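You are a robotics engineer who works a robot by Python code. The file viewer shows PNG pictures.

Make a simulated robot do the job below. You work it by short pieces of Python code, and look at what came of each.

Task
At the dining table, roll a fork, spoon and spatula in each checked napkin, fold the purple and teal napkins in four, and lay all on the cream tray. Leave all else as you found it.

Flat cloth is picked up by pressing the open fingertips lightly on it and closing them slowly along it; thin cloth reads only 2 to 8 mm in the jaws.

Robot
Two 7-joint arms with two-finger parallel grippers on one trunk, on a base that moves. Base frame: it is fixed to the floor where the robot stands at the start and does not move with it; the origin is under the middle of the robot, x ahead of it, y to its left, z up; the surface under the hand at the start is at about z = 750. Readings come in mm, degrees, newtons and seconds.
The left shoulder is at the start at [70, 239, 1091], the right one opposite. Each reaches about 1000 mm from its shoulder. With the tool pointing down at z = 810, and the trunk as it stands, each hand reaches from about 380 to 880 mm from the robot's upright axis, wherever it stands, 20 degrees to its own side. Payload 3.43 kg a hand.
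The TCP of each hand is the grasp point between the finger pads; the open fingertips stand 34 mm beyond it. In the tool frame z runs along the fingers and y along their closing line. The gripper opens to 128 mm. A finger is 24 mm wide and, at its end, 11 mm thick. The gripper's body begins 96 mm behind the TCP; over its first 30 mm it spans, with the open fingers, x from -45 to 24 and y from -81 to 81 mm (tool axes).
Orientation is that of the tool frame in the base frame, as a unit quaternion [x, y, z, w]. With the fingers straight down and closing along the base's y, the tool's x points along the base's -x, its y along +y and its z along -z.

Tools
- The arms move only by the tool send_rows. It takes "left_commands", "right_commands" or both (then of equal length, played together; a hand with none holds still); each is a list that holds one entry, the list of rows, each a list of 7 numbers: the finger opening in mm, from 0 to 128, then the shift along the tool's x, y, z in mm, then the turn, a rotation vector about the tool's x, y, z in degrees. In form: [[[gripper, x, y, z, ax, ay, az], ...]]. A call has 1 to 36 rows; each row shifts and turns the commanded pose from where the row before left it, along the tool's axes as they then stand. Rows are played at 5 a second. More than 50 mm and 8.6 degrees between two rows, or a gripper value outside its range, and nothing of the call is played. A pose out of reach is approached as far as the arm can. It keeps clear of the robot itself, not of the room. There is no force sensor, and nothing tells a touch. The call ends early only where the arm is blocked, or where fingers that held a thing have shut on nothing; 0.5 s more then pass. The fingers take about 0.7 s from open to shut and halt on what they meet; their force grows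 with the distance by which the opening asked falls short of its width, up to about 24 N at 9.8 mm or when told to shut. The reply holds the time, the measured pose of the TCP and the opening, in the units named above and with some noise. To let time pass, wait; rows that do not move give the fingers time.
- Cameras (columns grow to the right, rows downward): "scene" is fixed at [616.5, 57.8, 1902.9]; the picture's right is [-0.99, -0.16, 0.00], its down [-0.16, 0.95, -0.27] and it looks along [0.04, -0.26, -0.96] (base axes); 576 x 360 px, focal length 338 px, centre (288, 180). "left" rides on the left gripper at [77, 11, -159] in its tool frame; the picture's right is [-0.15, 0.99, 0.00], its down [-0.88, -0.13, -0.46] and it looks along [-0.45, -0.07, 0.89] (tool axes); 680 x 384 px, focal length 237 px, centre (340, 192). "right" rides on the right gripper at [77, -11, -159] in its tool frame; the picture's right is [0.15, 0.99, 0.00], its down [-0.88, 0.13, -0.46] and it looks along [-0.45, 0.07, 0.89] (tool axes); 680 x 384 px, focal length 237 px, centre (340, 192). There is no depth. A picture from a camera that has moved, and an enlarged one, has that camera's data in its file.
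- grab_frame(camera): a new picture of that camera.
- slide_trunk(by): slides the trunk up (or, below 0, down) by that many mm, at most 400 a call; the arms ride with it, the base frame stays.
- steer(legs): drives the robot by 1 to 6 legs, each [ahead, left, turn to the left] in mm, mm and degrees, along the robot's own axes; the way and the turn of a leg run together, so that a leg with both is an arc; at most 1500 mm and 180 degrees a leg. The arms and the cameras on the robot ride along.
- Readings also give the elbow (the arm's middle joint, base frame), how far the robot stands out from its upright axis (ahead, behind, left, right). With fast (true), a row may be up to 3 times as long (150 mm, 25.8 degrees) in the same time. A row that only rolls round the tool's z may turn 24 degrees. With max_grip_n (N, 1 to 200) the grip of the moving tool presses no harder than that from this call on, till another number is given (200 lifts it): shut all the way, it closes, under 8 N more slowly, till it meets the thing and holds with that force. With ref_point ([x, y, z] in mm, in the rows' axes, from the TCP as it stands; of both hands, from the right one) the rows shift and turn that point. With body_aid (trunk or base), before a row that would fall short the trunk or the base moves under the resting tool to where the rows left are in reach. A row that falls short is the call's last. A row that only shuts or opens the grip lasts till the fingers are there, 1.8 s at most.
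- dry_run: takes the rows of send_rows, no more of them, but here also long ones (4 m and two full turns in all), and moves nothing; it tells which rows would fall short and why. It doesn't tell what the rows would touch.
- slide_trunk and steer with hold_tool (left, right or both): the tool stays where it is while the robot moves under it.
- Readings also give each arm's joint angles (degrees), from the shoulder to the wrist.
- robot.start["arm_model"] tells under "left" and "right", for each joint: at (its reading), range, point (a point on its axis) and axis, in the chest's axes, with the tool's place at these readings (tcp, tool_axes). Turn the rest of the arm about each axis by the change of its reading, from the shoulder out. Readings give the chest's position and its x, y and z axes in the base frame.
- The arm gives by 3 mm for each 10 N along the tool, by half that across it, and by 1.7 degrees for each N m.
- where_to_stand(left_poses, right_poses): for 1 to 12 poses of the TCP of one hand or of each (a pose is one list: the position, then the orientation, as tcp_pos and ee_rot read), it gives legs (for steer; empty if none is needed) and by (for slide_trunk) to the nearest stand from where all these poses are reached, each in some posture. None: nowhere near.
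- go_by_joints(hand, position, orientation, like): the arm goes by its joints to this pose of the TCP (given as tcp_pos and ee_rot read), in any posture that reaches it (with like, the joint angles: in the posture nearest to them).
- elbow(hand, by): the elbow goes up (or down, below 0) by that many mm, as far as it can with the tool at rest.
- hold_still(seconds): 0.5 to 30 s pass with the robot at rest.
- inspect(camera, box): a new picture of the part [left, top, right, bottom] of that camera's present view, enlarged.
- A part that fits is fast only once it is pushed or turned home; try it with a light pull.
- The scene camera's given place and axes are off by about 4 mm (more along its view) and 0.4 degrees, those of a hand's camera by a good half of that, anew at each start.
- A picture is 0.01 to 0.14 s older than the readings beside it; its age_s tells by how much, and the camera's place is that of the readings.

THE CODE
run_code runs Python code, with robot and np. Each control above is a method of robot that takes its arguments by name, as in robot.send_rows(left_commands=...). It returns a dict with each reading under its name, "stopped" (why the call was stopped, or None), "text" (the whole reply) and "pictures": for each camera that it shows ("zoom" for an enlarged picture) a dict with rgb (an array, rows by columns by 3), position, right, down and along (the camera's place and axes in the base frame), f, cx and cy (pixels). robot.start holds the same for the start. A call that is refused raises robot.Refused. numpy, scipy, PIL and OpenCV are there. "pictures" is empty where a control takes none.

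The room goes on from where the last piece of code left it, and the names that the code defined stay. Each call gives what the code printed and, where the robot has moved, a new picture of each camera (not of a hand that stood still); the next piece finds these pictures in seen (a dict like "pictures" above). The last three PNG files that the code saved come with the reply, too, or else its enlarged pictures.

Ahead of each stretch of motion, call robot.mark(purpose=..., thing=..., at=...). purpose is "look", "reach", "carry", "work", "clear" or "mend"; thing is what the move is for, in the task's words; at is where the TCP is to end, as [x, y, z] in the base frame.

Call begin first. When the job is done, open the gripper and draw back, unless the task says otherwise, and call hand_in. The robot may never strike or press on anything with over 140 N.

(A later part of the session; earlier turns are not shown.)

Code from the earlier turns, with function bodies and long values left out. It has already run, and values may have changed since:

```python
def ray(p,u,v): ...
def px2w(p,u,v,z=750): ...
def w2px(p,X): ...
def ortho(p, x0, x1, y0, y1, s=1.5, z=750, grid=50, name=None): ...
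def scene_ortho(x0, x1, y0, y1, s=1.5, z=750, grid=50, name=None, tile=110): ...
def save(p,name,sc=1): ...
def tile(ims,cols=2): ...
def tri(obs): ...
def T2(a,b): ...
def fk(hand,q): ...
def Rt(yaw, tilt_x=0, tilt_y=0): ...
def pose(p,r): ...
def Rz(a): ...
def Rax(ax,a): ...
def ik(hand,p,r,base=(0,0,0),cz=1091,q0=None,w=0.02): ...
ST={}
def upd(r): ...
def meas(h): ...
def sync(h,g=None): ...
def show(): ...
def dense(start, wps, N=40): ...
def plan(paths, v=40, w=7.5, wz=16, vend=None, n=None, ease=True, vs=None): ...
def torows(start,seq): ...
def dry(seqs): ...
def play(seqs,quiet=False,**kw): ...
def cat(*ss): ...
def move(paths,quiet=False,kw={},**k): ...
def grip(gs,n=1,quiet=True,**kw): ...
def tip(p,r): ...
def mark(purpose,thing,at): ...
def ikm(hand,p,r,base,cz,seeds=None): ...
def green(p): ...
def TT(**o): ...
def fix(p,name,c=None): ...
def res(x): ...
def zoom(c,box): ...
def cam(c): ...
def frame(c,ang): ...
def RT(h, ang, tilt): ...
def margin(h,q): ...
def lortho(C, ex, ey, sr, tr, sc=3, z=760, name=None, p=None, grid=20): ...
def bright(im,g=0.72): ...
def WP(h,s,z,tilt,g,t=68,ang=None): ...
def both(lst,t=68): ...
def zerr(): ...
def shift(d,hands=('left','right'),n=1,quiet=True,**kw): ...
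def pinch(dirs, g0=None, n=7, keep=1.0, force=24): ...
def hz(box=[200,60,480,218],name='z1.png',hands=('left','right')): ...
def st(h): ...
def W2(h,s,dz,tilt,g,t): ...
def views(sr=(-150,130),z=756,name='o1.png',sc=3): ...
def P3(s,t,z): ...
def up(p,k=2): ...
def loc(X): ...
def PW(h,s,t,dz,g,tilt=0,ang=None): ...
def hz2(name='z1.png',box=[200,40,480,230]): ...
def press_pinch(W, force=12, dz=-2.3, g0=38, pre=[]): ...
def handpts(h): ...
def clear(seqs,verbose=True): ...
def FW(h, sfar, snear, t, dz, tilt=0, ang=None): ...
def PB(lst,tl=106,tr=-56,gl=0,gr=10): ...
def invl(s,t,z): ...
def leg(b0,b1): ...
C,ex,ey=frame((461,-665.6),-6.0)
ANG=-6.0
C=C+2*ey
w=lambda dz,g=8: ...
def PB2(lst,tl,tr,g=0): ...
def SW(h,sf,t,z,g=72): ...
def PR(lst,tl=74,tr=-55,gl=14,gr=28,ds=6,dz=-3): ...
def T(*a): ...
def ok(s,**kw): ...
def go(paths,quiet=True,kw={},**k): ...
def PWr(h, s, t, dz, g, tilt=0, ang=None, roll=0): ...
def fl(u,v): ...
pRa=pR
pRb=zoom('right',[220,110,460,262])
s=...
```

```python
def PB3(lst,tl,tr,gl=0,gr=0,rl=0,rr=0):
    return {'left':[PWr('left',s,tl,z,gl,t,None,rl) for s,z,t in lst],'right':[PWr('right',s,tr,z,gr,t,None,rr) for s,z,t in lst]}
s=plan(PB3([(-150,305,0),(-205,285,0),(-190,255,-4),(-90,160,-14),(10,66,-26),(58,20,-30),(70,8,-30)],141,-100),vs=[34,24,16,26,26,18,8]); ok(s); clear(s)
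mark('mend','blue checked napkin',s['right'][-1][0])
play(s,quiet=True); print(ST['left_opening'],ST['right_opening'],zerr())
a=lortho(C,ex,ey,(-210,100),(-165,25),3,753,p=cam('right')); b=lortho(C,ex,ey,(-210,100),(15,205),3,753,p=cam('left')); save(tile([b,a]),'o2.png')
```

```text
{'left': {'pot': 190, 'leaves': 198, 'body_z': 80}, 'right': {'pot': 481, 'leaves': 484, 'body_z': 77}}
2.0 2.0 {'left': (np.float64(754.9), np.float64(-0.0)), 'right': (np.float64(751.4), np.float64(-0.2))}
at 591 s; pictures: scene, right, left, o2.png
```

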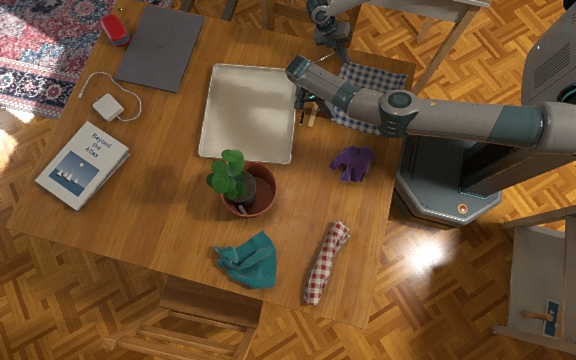

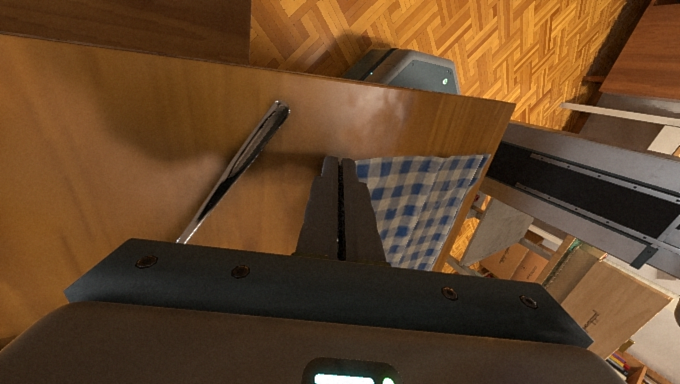

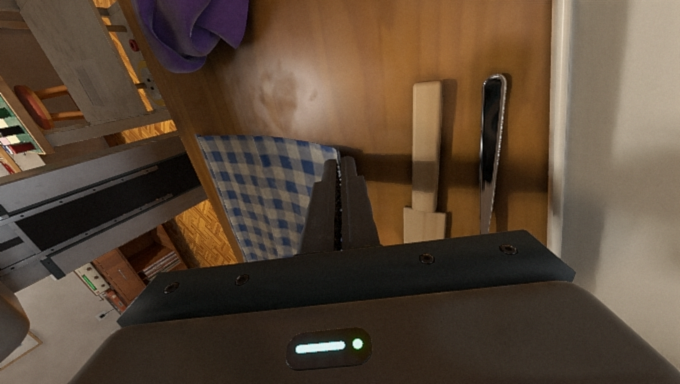

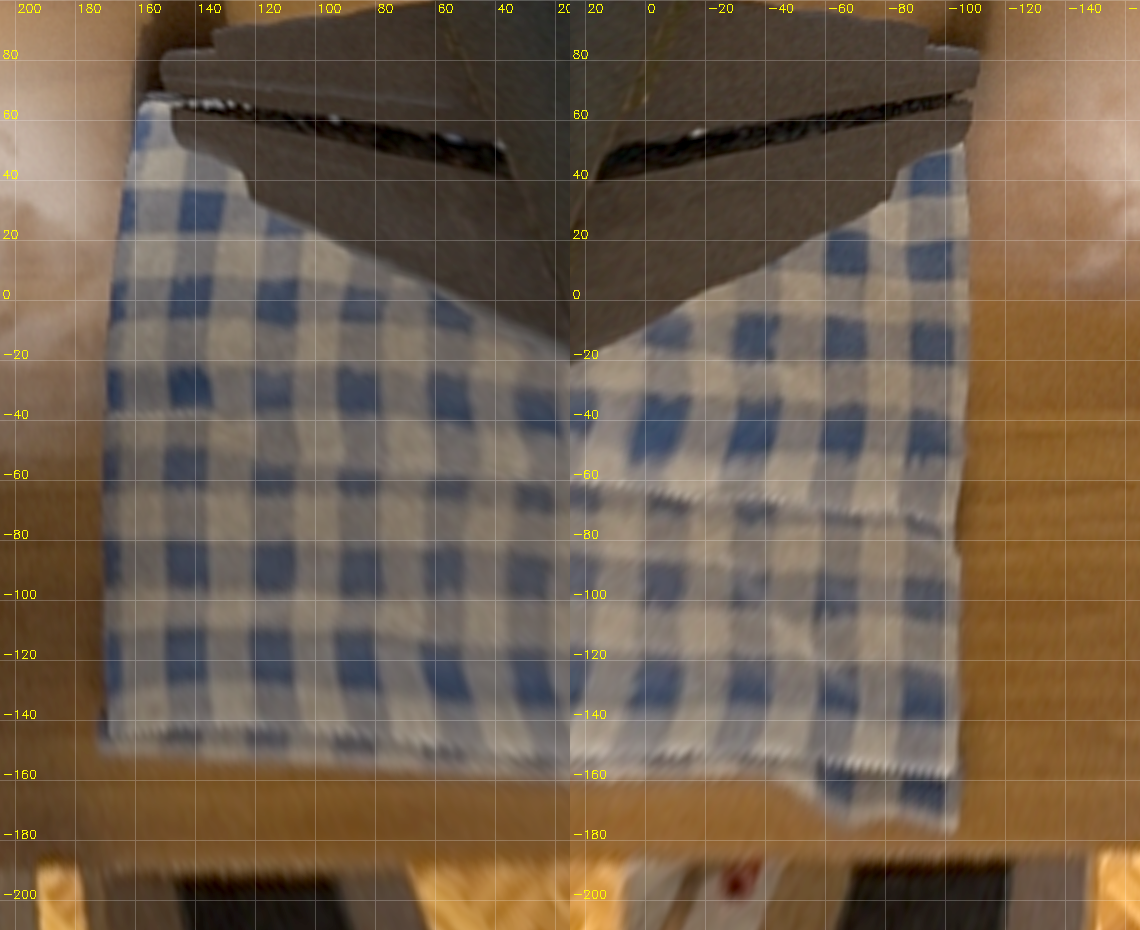

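```python
s=plan({'left':[PW('left',72,141,13,26,-30),PW('left',92,141,42,30,-24),PW('left',150,150,75,24,0,ANG+3)],
        'right':[PW('right',72,-100,13,26,-30),PW('right',92,-100,42,30,-24),PW('right',150,-95,70,24,0,ANG-40)]},vs=[2,14,26]); print([round(x[2]) for x in s['left']]); ok(s); clear(s)
mark('mend','blue checked napkin',s['right'][-1][0])
play(s,quiet=True)
lortho(C,ex,ey,(-210,130),(-160,200),3,752,'o1.png')
save(tile([bright(cam('left')['rgb']),bright(cam('right')['rgb'])]),'a.png')
```

```text
[5, 15, 24, 27, 29, 30, 29, 28, 27, 26, 25, 24, 24]
{'left': {'pot': 190, 'leaves': 197, 'body_z': 81}, 'right': {'pot': 473, 'leaves': 483, 'body_z': 78}}
at 594 s; pictures: scene, right, left, o1.png, a.png
```

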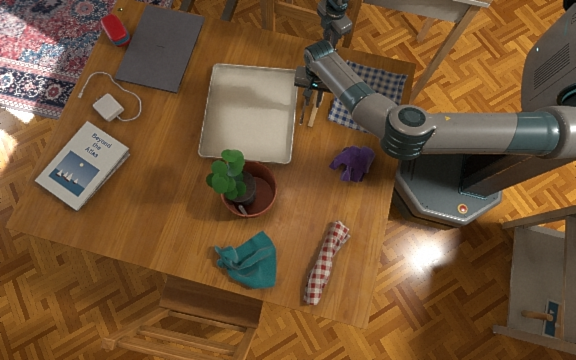

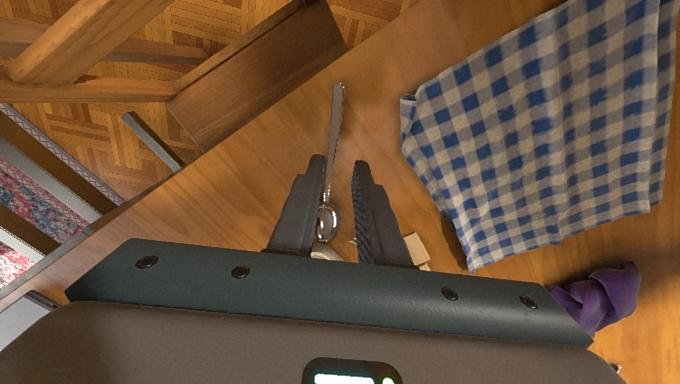

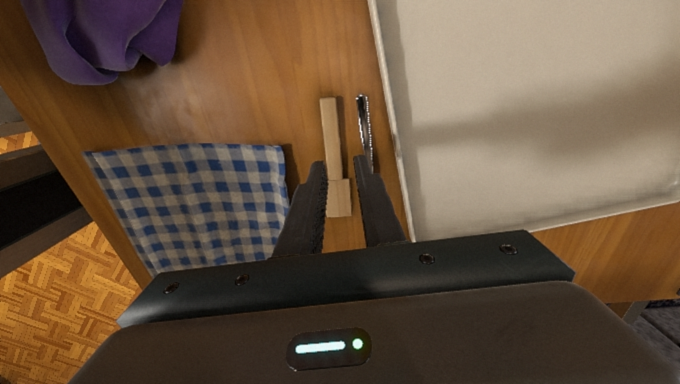

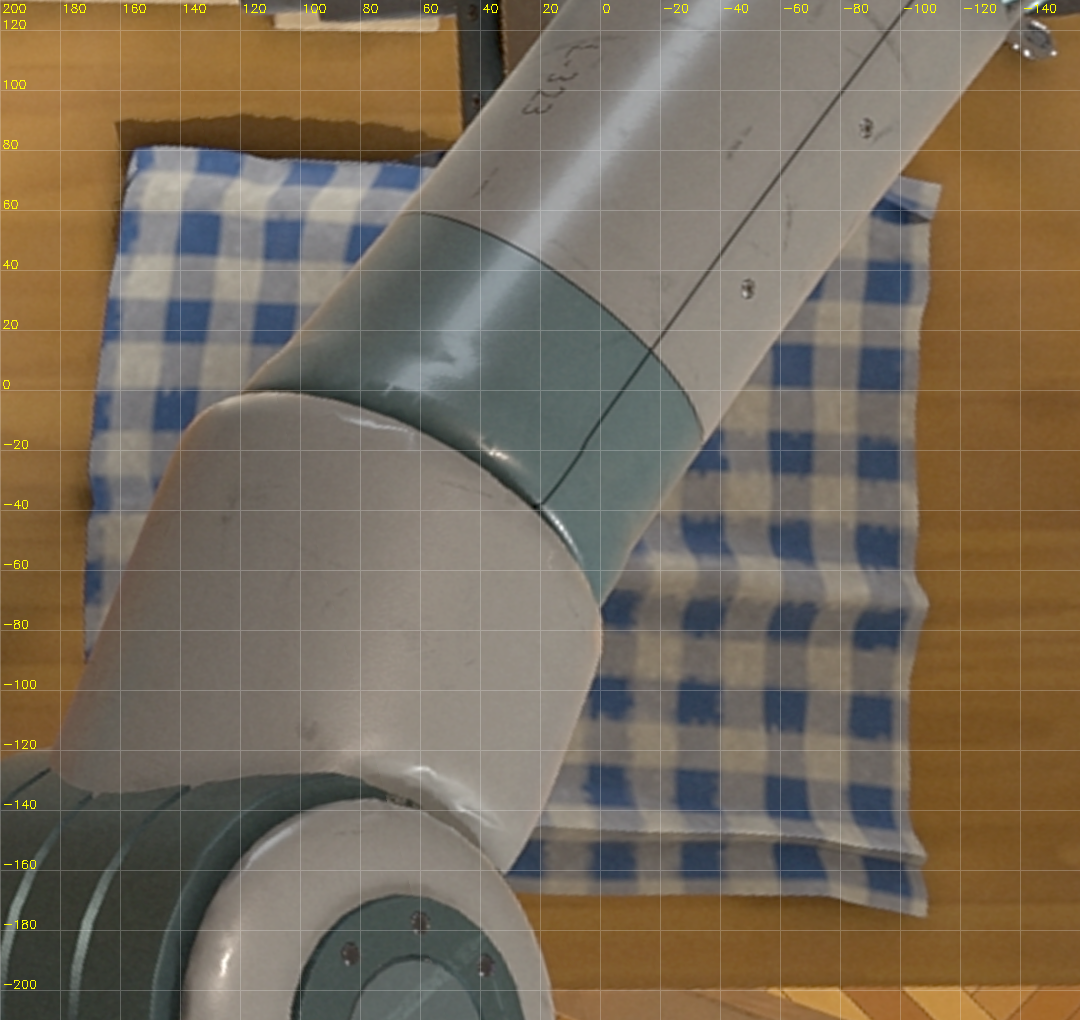

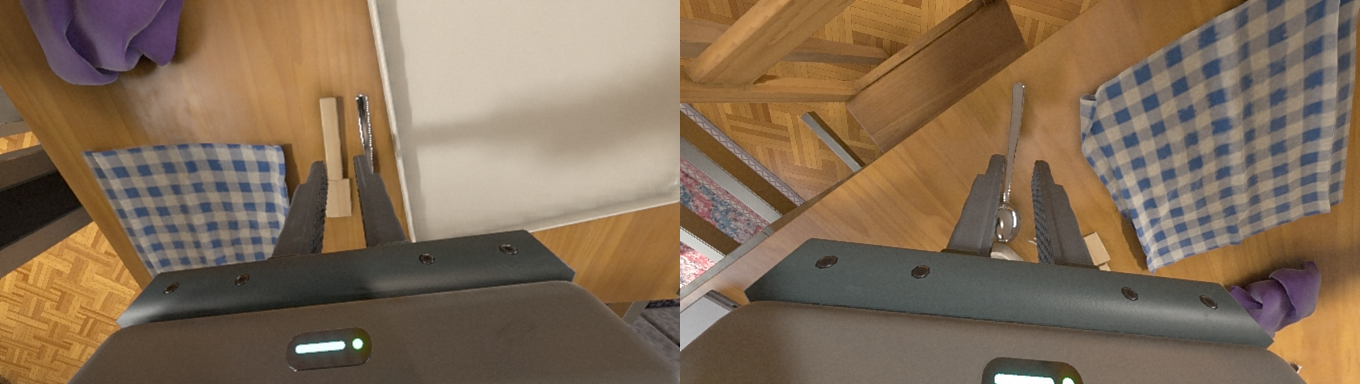

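```python
a=lortho(C,ex,ey,(-200,260),(-160,20),2.2,753,p=cam('right')); b=lortho(C,ex,ey,(-200,260),(0,240),2.2,753,p=cam('left')); save(tile([b,a]),'o2.png')
save(tile([bright(zoom('left',[220,120,340,270])['rgb']),bright(zoom('right',[380,70,520,280])['rgb'])]),'a.png')
save(bright(zoom('right',[290,70,390,262])['rgb']),'b.png')
```

```text
at 594 s; pictures: o2.png, a.png, b.png
```

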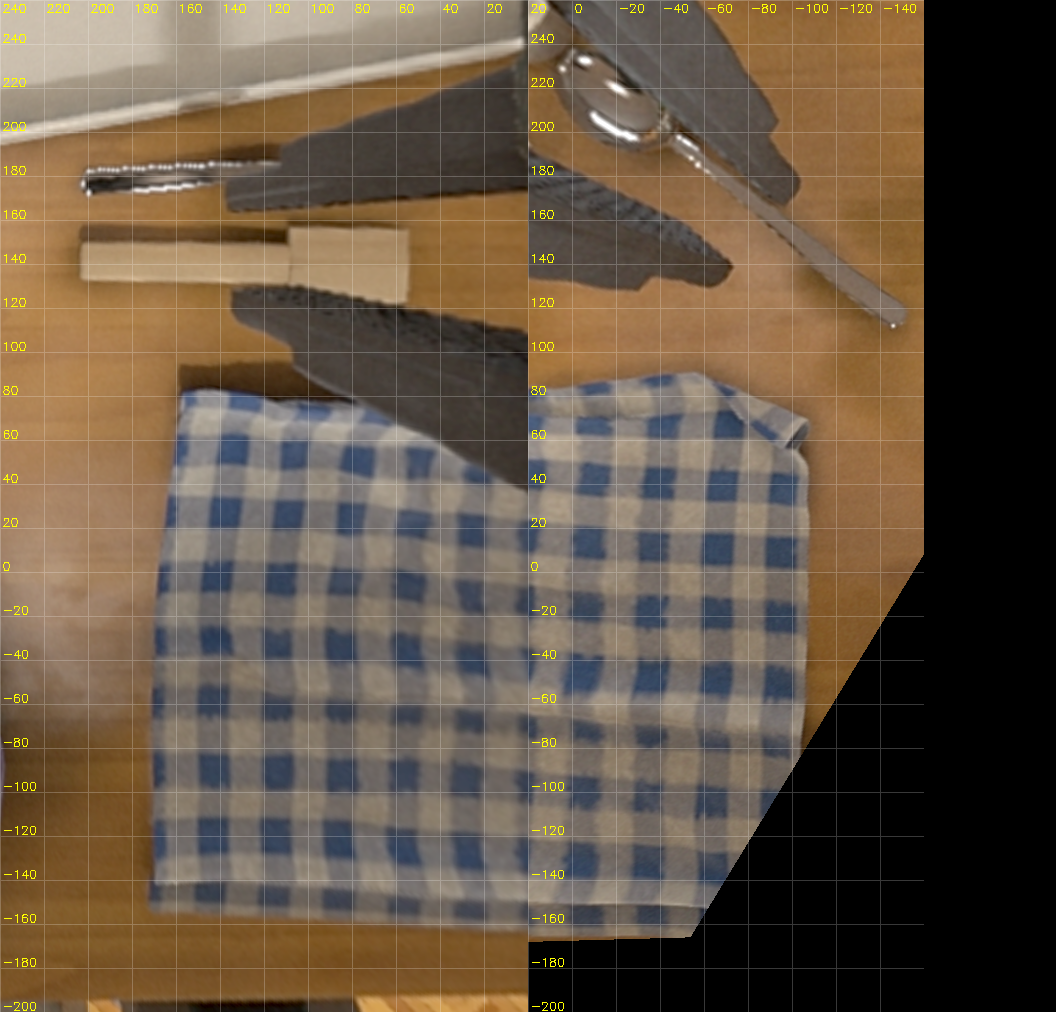

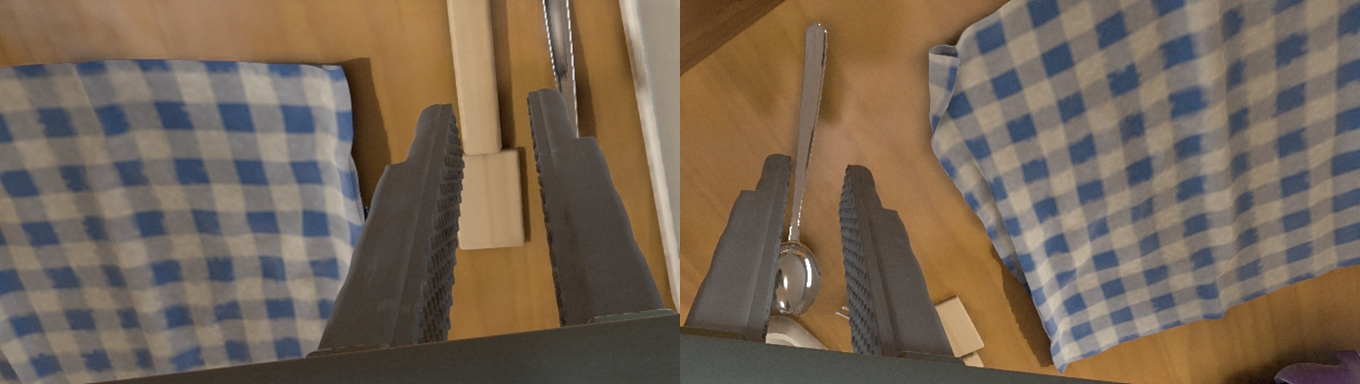

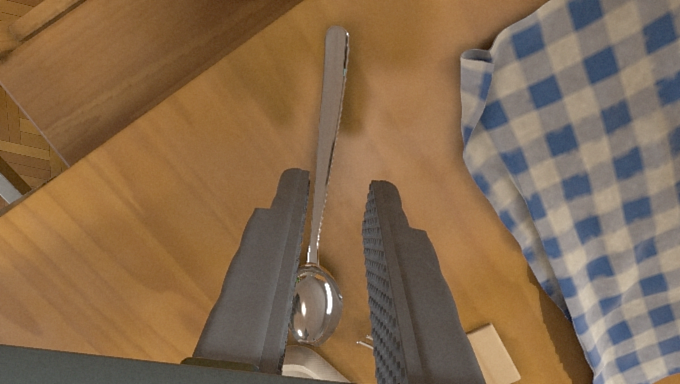

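```python
AS=ANG-41; AF=ANG+3
pRa=zoom('right',[290,70,390,262])
mark('reach','spoon and fork',PW('right',178,-69,1,20,0,AS)[0])
go({'left':[PW('left',182,120,40,17,0,AF),PW('left',182,116,26,17,0,AF)],'right':[PW('right',174,-73,42,22,0,AS),PW('right',178,-69,30,22,0,AS)]},vs=[22,12])
pRb=zoom('right',[290,40,390,262]); pL=zoom('left',[290,60,390,262])
save(tile([bright(pL['rgb']),bright(pRb['rgb'])]),'a.png')
a=lortho(C,ex,ey,(100,250),(-160,10),4,757,p=cam('right'),grid=10); b=lortho(C,ex,ey,(100,250),(40,220),4,757,p=cam('left'),grid=10); save(tile([b,a]),'o2.png')
```

```text
at 596 s; pictures: scene, right, left, a.png, o2.png
```

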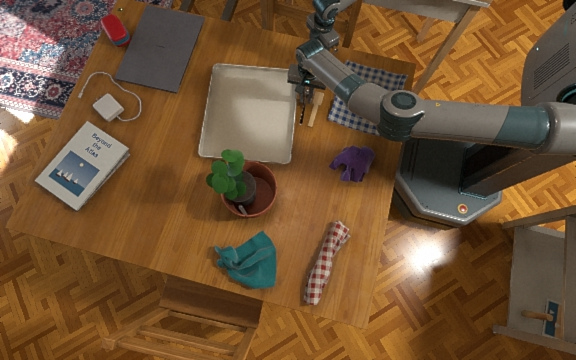

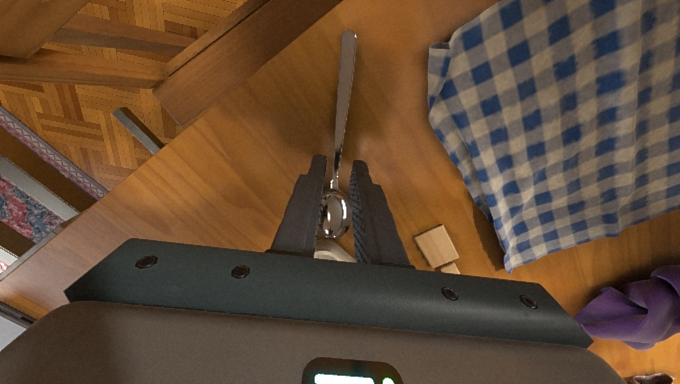

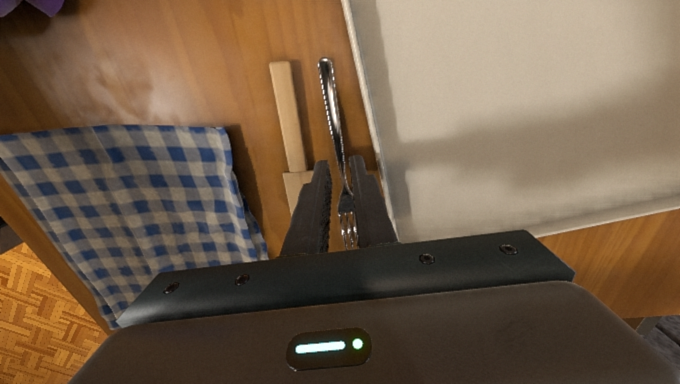

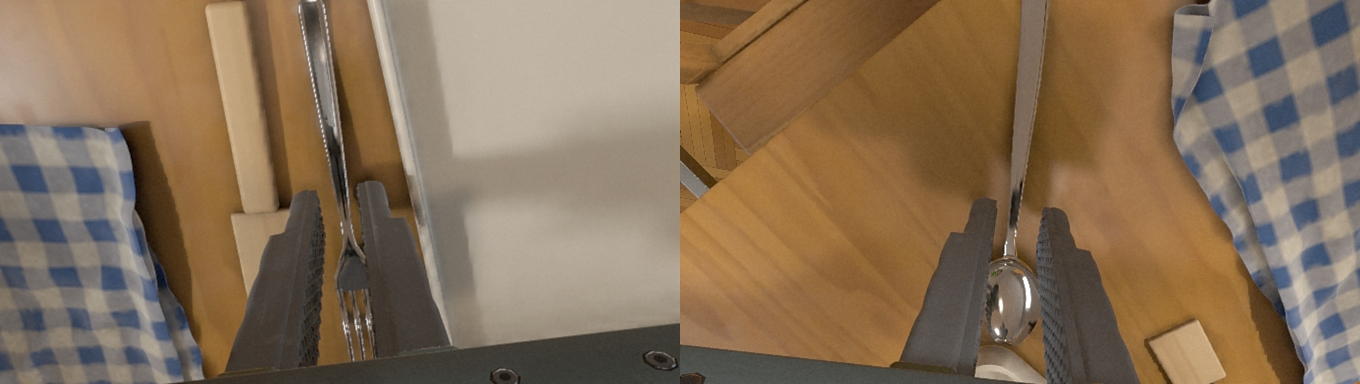

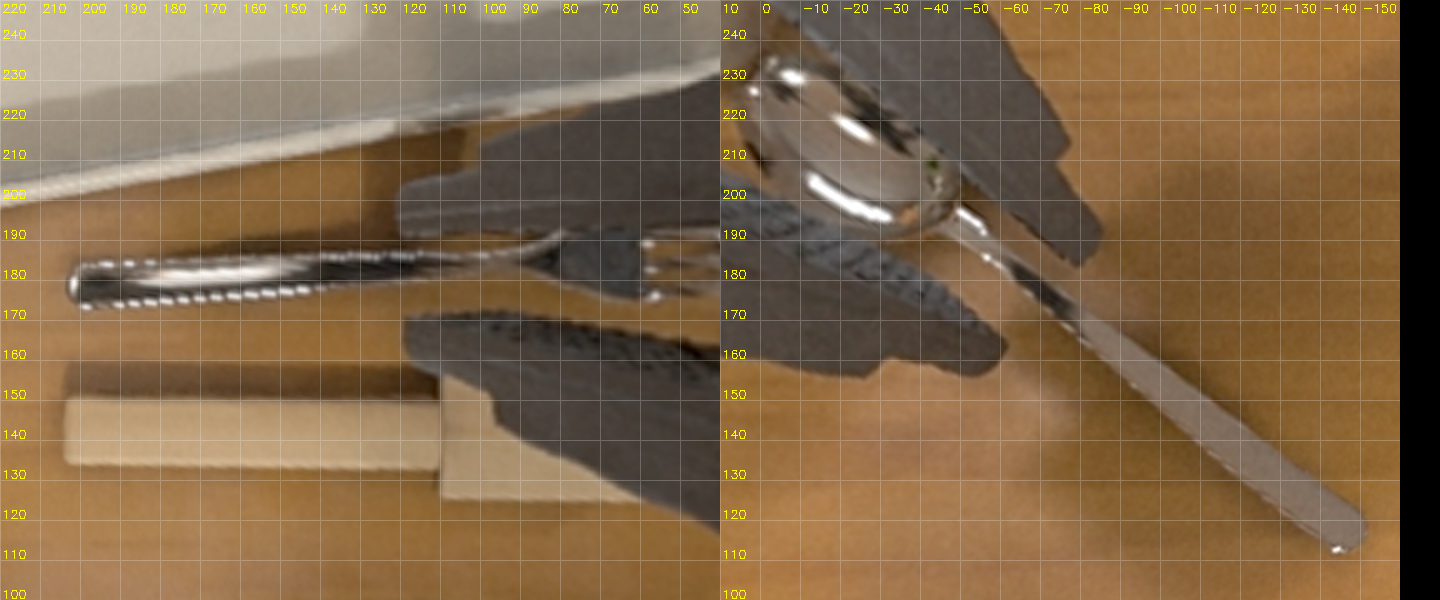

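```python
go({'left':[PW('left',183.3,116,9,17,0,AF),PW('left',183.3,116,1.8,17,0,AF)],'right':[PW('right',177.5,-69,9,20,0,AS),PW('right',177.5,-69,1.5,20,0,AS)]},vs=[14,5]); print(zerr())
grip({'left':0,'right':0},n=6,max_grip_n=10); print(ST['left_opening'],ST['right_opening'])
mark('carry','spoon',PW('right',12,40,4,0,0,ANG+3)[0])
s=plan({'left':[PW('left',183,118,22,0,0,AF),PW('left',150,150,55,0,0,AF),PW('left',90,172,62,0,0,AF),PW('left',75,175,62,0,0,AF)],
        'right':[PW('right',174,-72,22,0,0,AS),PW('right',110,-45,52,0,0,ANG-24),PW('right',22,28,40,0,0,ANG+2),PW('right',13,40,16,0,0,ANG+4)]},vs=[12,28,28,14]); ok(s); clear(s); play(s,quiet=True); print(ST['left_opening'],ST['right_opening'])
lortho(C,ex,ey,(-90,110),(-130,160),4,762,'o2.png',p=cam('right'),grid=10)
```

```text
{'left': (np.float64(752.4), np.float64(-0.9)), 'right': (np.float64(749.0), np.float64(-0.7))}
6.9 6.3
{'left': {'pot': 212, 'leaves': 200, 'body_z': 140}, 'right': {'pot': 382, 'leaves': 401, 'body_z': 137}}
6.9 6.3
at 603 s; pictures: scene, right, left, o2.png
```

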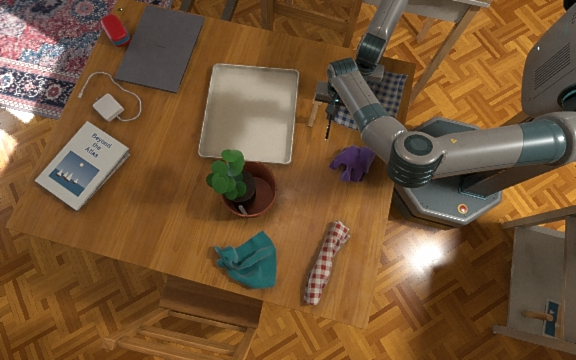

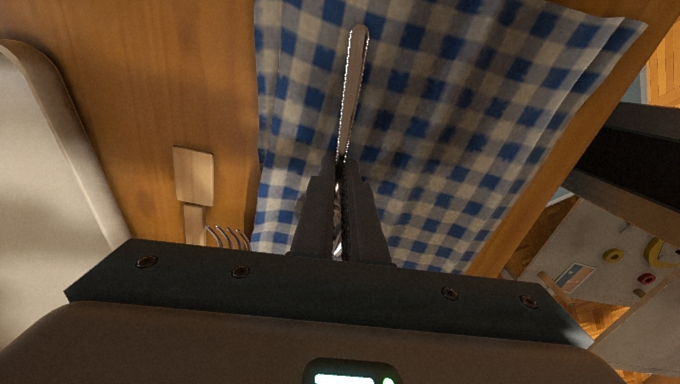

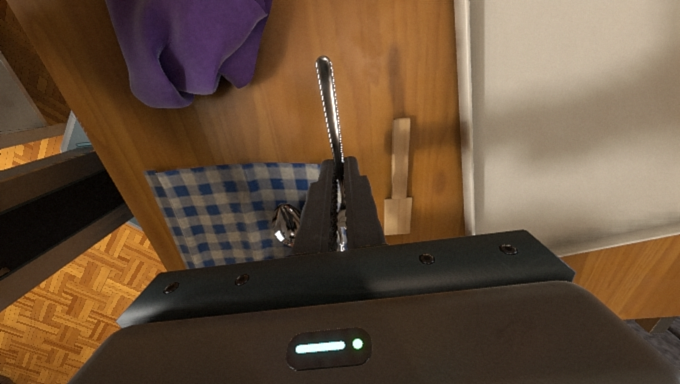

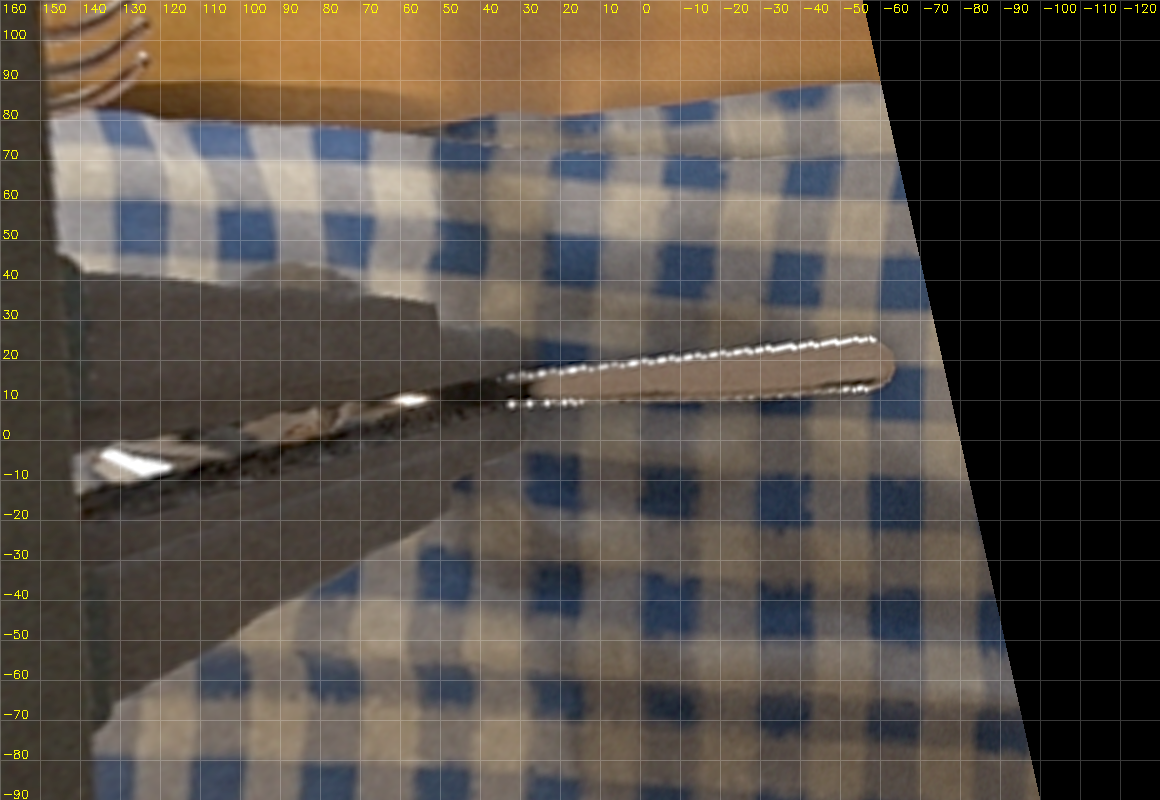

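```python
go({'right':[PW('right',13,40,2.5,0,0,ANG+4)]},v=6); print(zerr())
mark('carry','fork',PW('left',-11,37,3,0,0,ANG+5.5)[0])
s=plan({'right':[PW('right',13,40,2.5,16,0,ANG+4),PW('right',13,38,30,18,0,ANG+4),PW('right',30,-60,62,30,0,ANG),PW('right',40,-125,70,34,0,ANG),PW('right',40,-128,70,34,0,ANG)],
        'left':[PW('left',75,175,62,0,0,AF),PW('left',70,175,62,0,0,AF),PW('left',25,125,56,0,0,ANG+4),PW('left',-9,45,36,0,0,ANG+5.5),PW('left',-11,37,16,0,0,ANG+5.5)]},vs=[1,14,30,26,12]); ok(s); clear(s); play(s,quiet=True); print(ST['left_opening'],ST['right_opening'])
a=lortho(C,ex,ey,(-70,110),(-130,40),4,762,p=cam('right'),grid=10); b=lortho(C,ex,ey,(-70,110),(10,180),4,762,p=cam('left'),grid=10); save(tile([b,a]),'o2.png')
```

```text
{'left': (np.float64(812.3), np.float64(-1.2)), 'right': (np.float64(750.7), np.float64(0.0))}
{'right': {'pot': 381, 'leaves': 401, 'body_z': 132}, 'left': {'pot': 226, 'leaves': 226, 'body_z': 148}}
6.9 33.3
at 607 s; pictures: scene, right, left, o2.png
```

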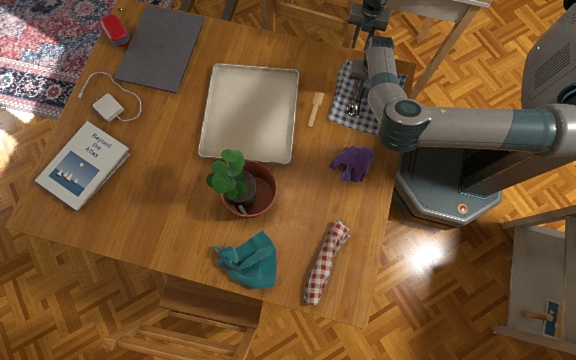

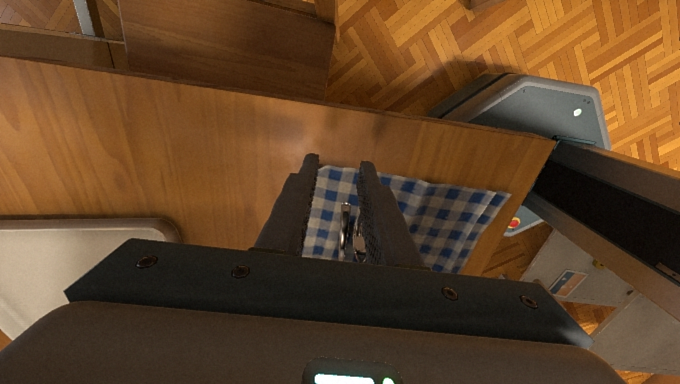

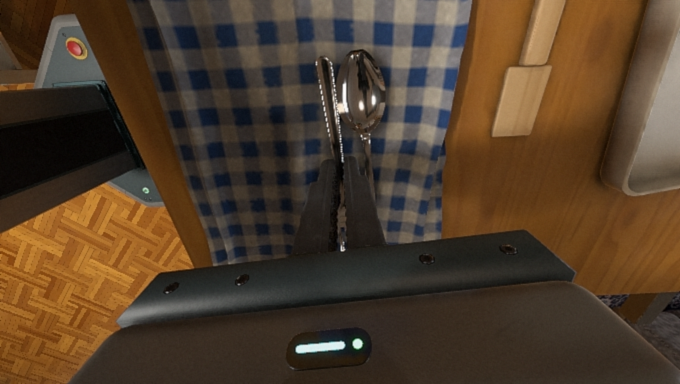

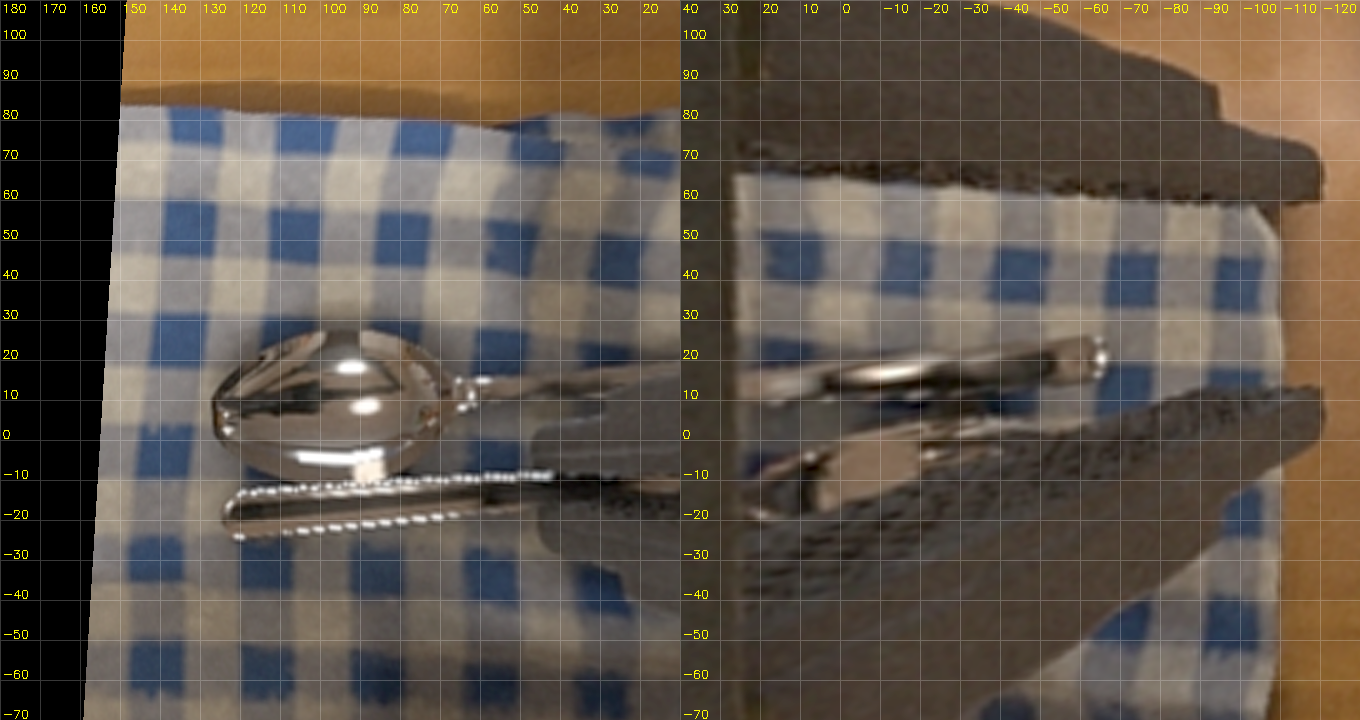

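```python
go({'left':[PW('left',-11,37,2.8,0,0,ANG+5.5)]},v=6); print(zerr())
mark('reach','spatula',PW('left',141,135,4,30)[0])
go({'left':[PW('left',-12,37,2.8,15,0,ANG+5.5),PW('left',-12,38,34,16,0,ANG+5),PW('left',80,100,55,30,0,ANG),PW('left',141,135,30,32,0,ANG-1),PW('left',141.5,135,10,32,0,ANG-1),PW('left',141.5,135,3.5,32,0,ANG-1)]},vs=[1,14,34,26,12,5]); print(zerr())
grip({'left':4},n=6,max_grip_n=10); print(ST['left_opening'])
mark('carry','spatula',PW('left',1,20,20,4,0,ANG+3)[0])
go({'left':[PW('left',140,134,24,4,0,ANG-1),PW('left',70,80,58,4,0,ANG+1),PW('left',4,22,45,4,0,ANG+3),PW('left',2,20,27,4,0,ANG+3)],
    'right':[PW('right',36,-128,70,40,0,ANG),PW('right',25,-130,70,50,0,ANG),PW('right',10,-130,70,60,0,ANG),PW('right',8,-130,70,60,0,ANG)]},vs=[12,30,24,10]); print(ST['left_opening'])
a=lortho(C,ex,ey,(-70,110),(-130,40),4,768,p=cam('right'),grid=10); b=lortho(C,ex,ey,(-70,110),(10,180),4,768,p=cam('left'),grid=10); save(tile([b,a]),'o2.png')
```

```text
{'left': (np.float64(754.7), np.float64(0.4)), 'right': (np.float64(818.1), np.float64(-0.1))}
{'left': (np.float64(754.9), np.float64(-0.1)), 'right': (np.float64(818.1), np.float64(-0.1))}
17.5
17.5
at 616 s; pictures: scene, right, left, o2.png
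```

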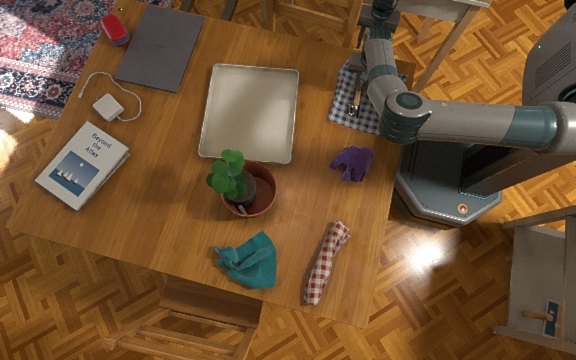

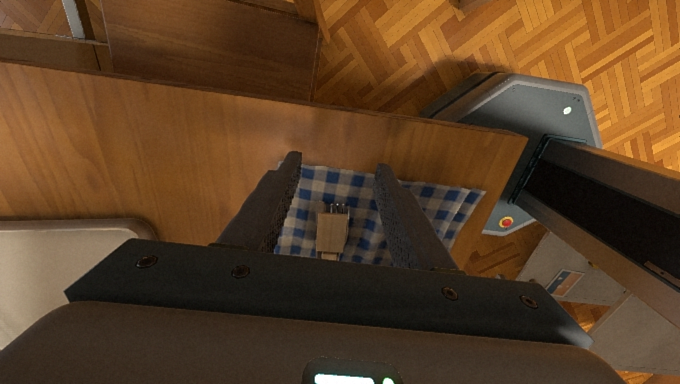

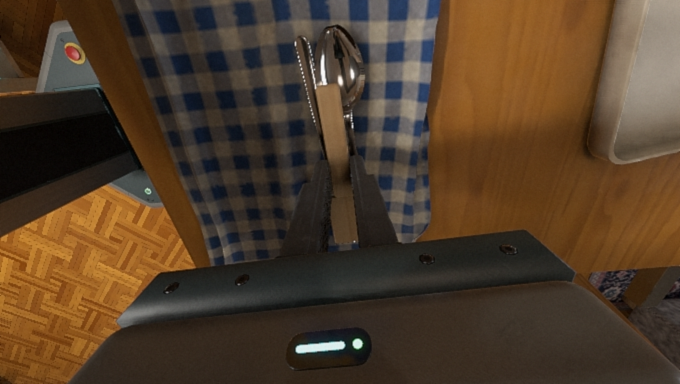

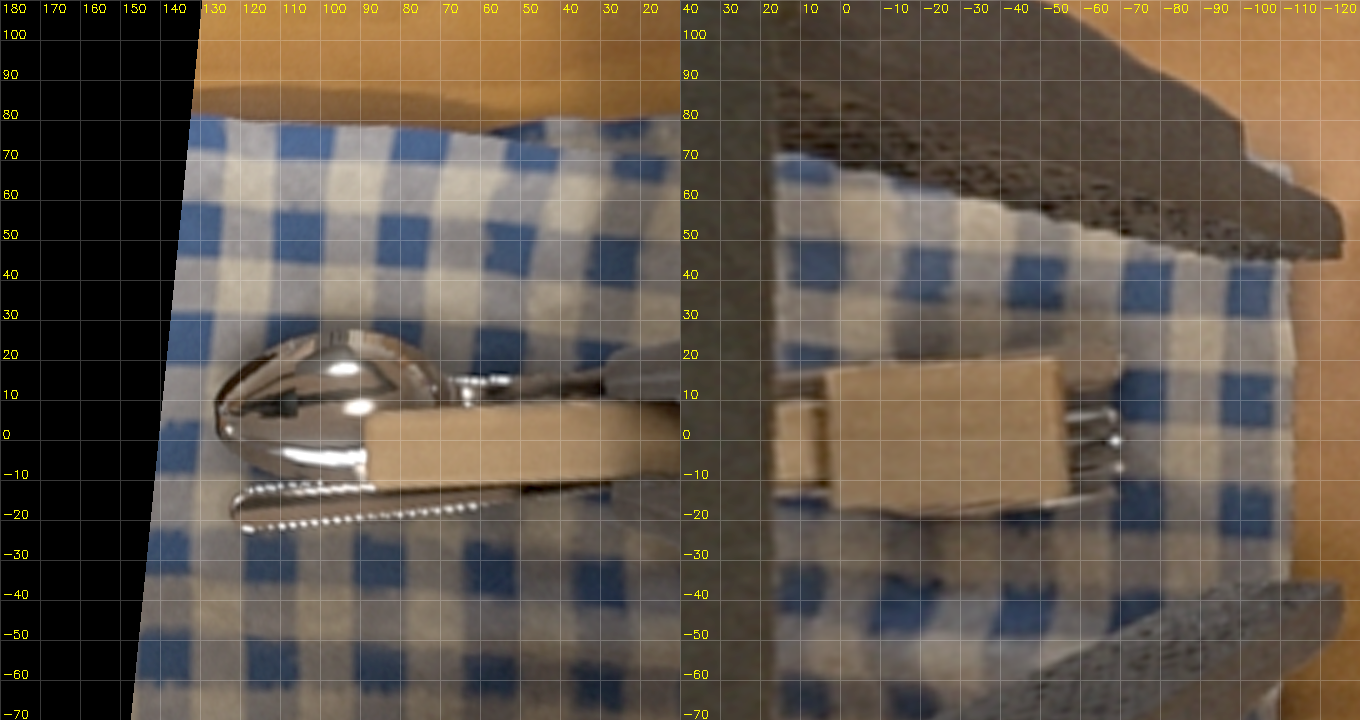

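```python
go({'left':[PW('left',2,20,16.5,4,0,ANG+3)]},v=5); print(zerr())
mark('reach','far edge of the blue napkin',PW('left',66,122,30,30)[0])
go({'left':[PW('left',2,20,16.5,26,0,ANG+3),PW('left',4,22,45,28,0,ANG+3),PW('left',50,100,55,34,0),PW('left',66,122,42,34)],
    'right':[PW('right',8,-130,70,60),PW('right',15,-122,68,55),PW('right',55,-70,55,34),PW('right',68,-48,42,34)]},vs=[1,14,30,14])
a=lortho(C,ex,ey,(-70,110),(-130,40),4,757,p=cam('right'),grid=10); b=lortho(C,ex,ey,(-70,110),(10,180),4,757,p=cam('left'),grid=10); save(tile([b,a]),'o2.png')
hz2('z1.png',[220,70,460,262])
```

```text
{'left': (np.float64(769.4), np.float64(1.4)), 'right': (np.float64(817.7), np.float64(-0.5))}
at 620 s; pictures: scene, right, left, o2.png, z1.png
```

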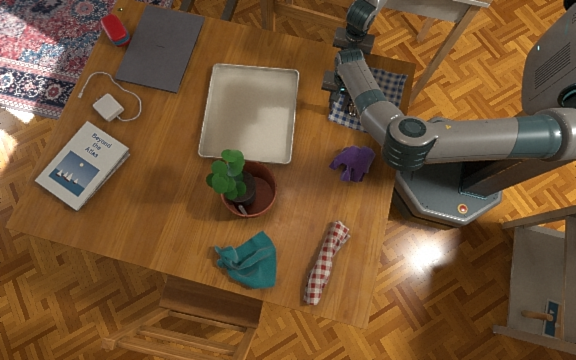

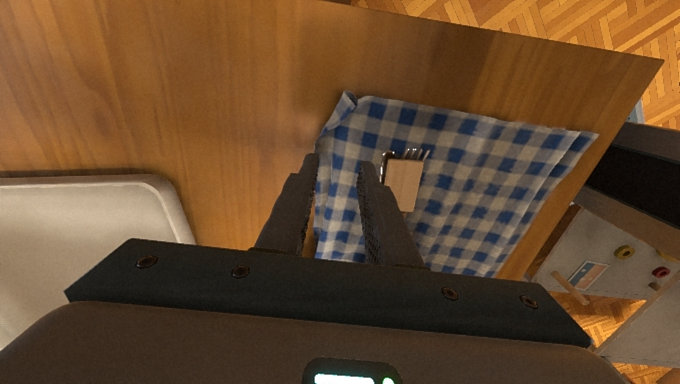

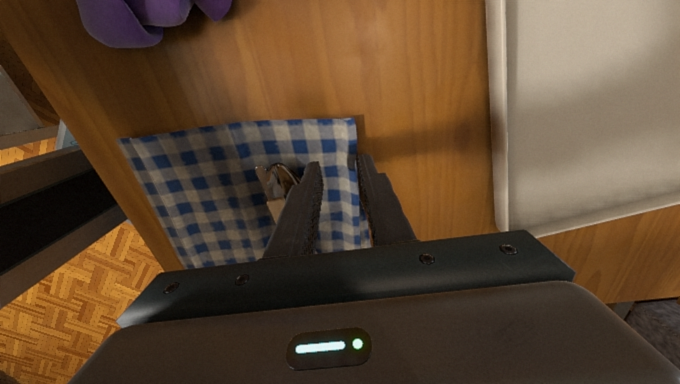

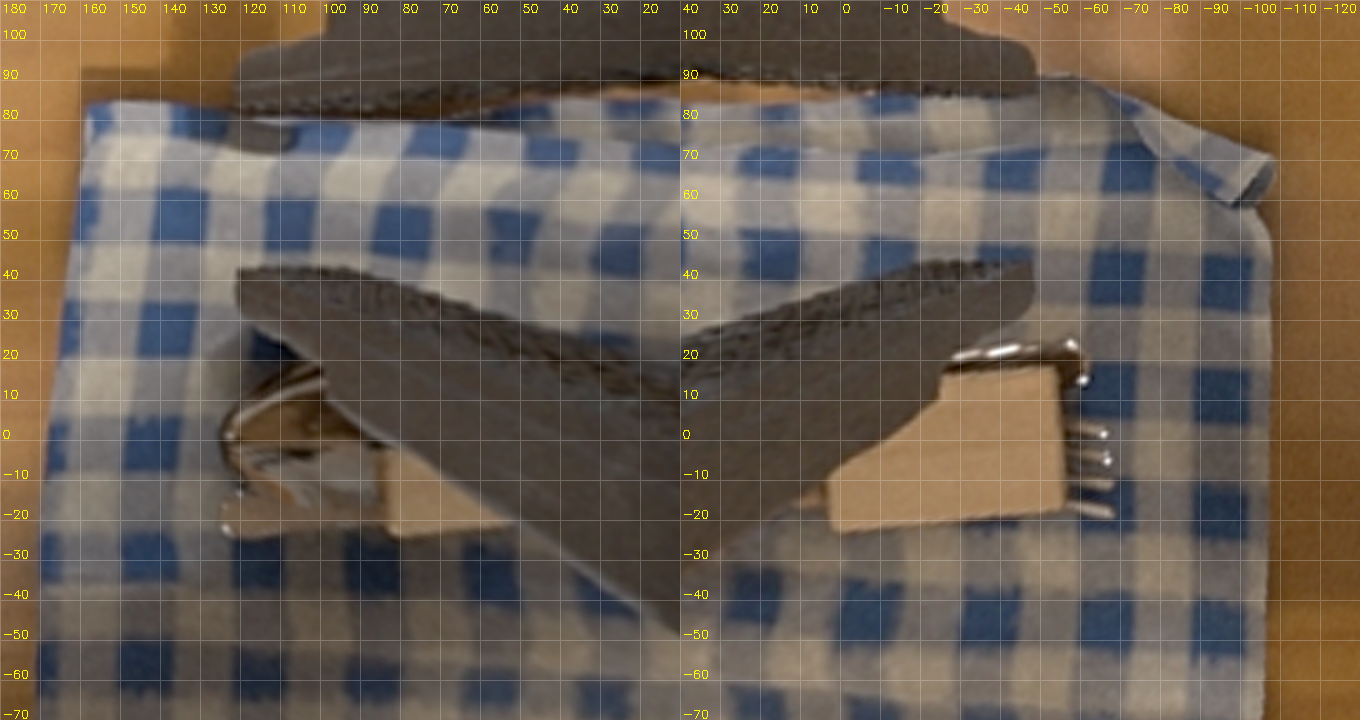

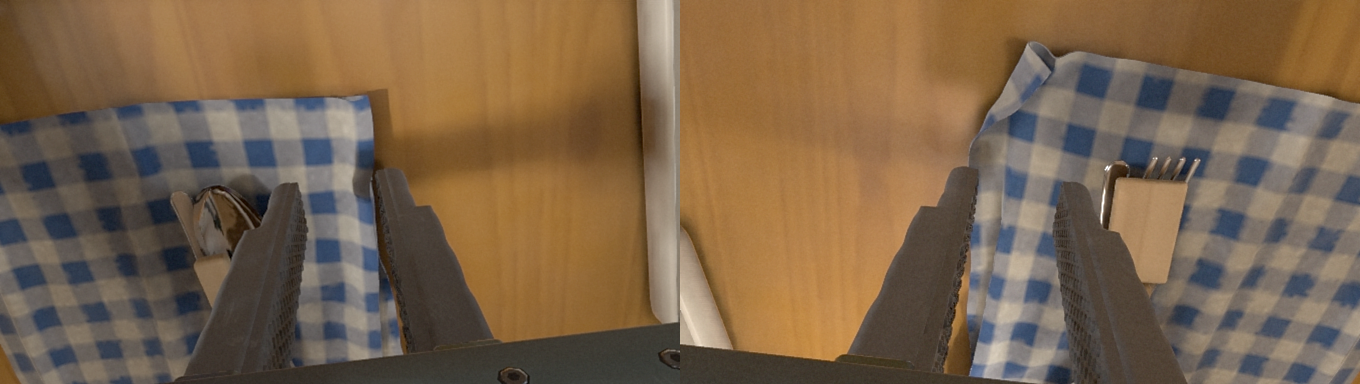

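```python
press_pinch({'left':(62,124,ANG),'right':(66,-46,ANG)},10,-2.2,30)
hz2('z1.png',[220,70,460,262])
```

```text
{'left': (np.float64(751.7), np.float64(2.4)), 'right': (np.float64(748.3), np.float64(2.3))} 3.0 7.6
at 625 s; pictures: scene, right, left, z1.png
```

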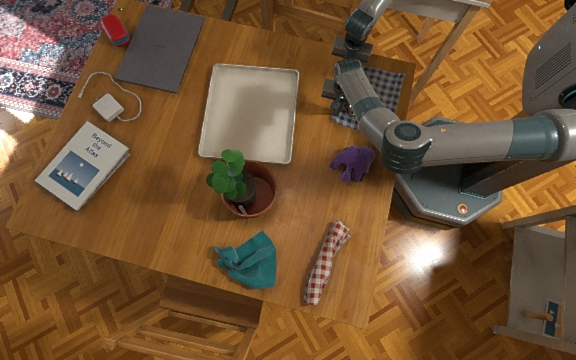

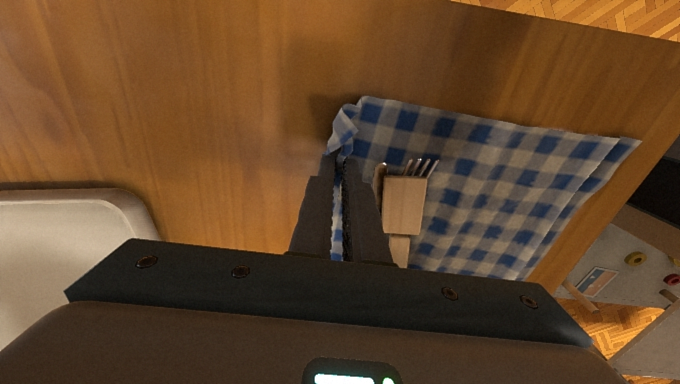

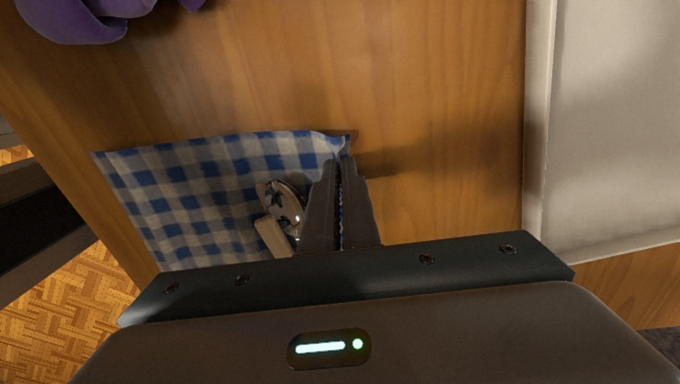

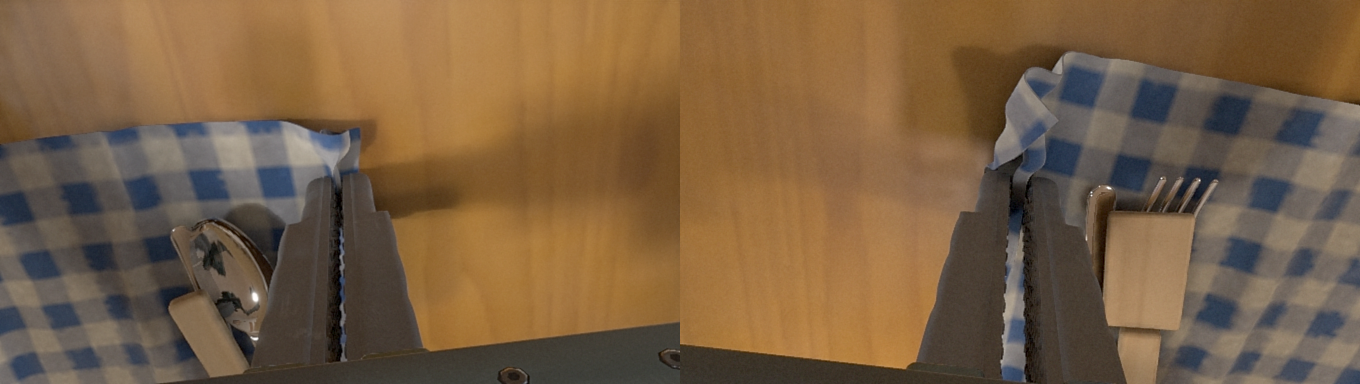

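```python
P={'left':[PW('left',60,124,10,0,4),PW('left',48,124,27,0,18),PW('left',28,124,35,0,32),PW('left',12,124,34,0,40)],
   'right':[PW('right',64,-46,10,0,4),PW('right',52,-46,28,0,18),PW('right',30,-46,37,0,32),PW('right',13,-46,36,0,40)]}
s=plan(P,vs=[6,9,9,7]); ok(s); clear(s)
mark('work','blue checked napkin',P['left'][-1][0])
play(s,quiet=True); print(ST['left_opening'],ST['right_opening'],zerr())
hz2('z1.png',[220,70,460,262]); save(bright(zoom('scene',[325,55,405,135])['rgb']),'b.png')
```

```text
{'left': {'pot': 249, 'leaves': 271, 'body_z': 81}, 'right': {'pot': 451, 'leaves': 469, 'body_z': 80}}
2.6 7.6 {'left': (np.float64(777.0), np.float64(-0.5)), 'right': (np.float64(776.2), np.float64(-0.0))}
at 628 s; pictures: scene, right, left, z1.png, b.png
```

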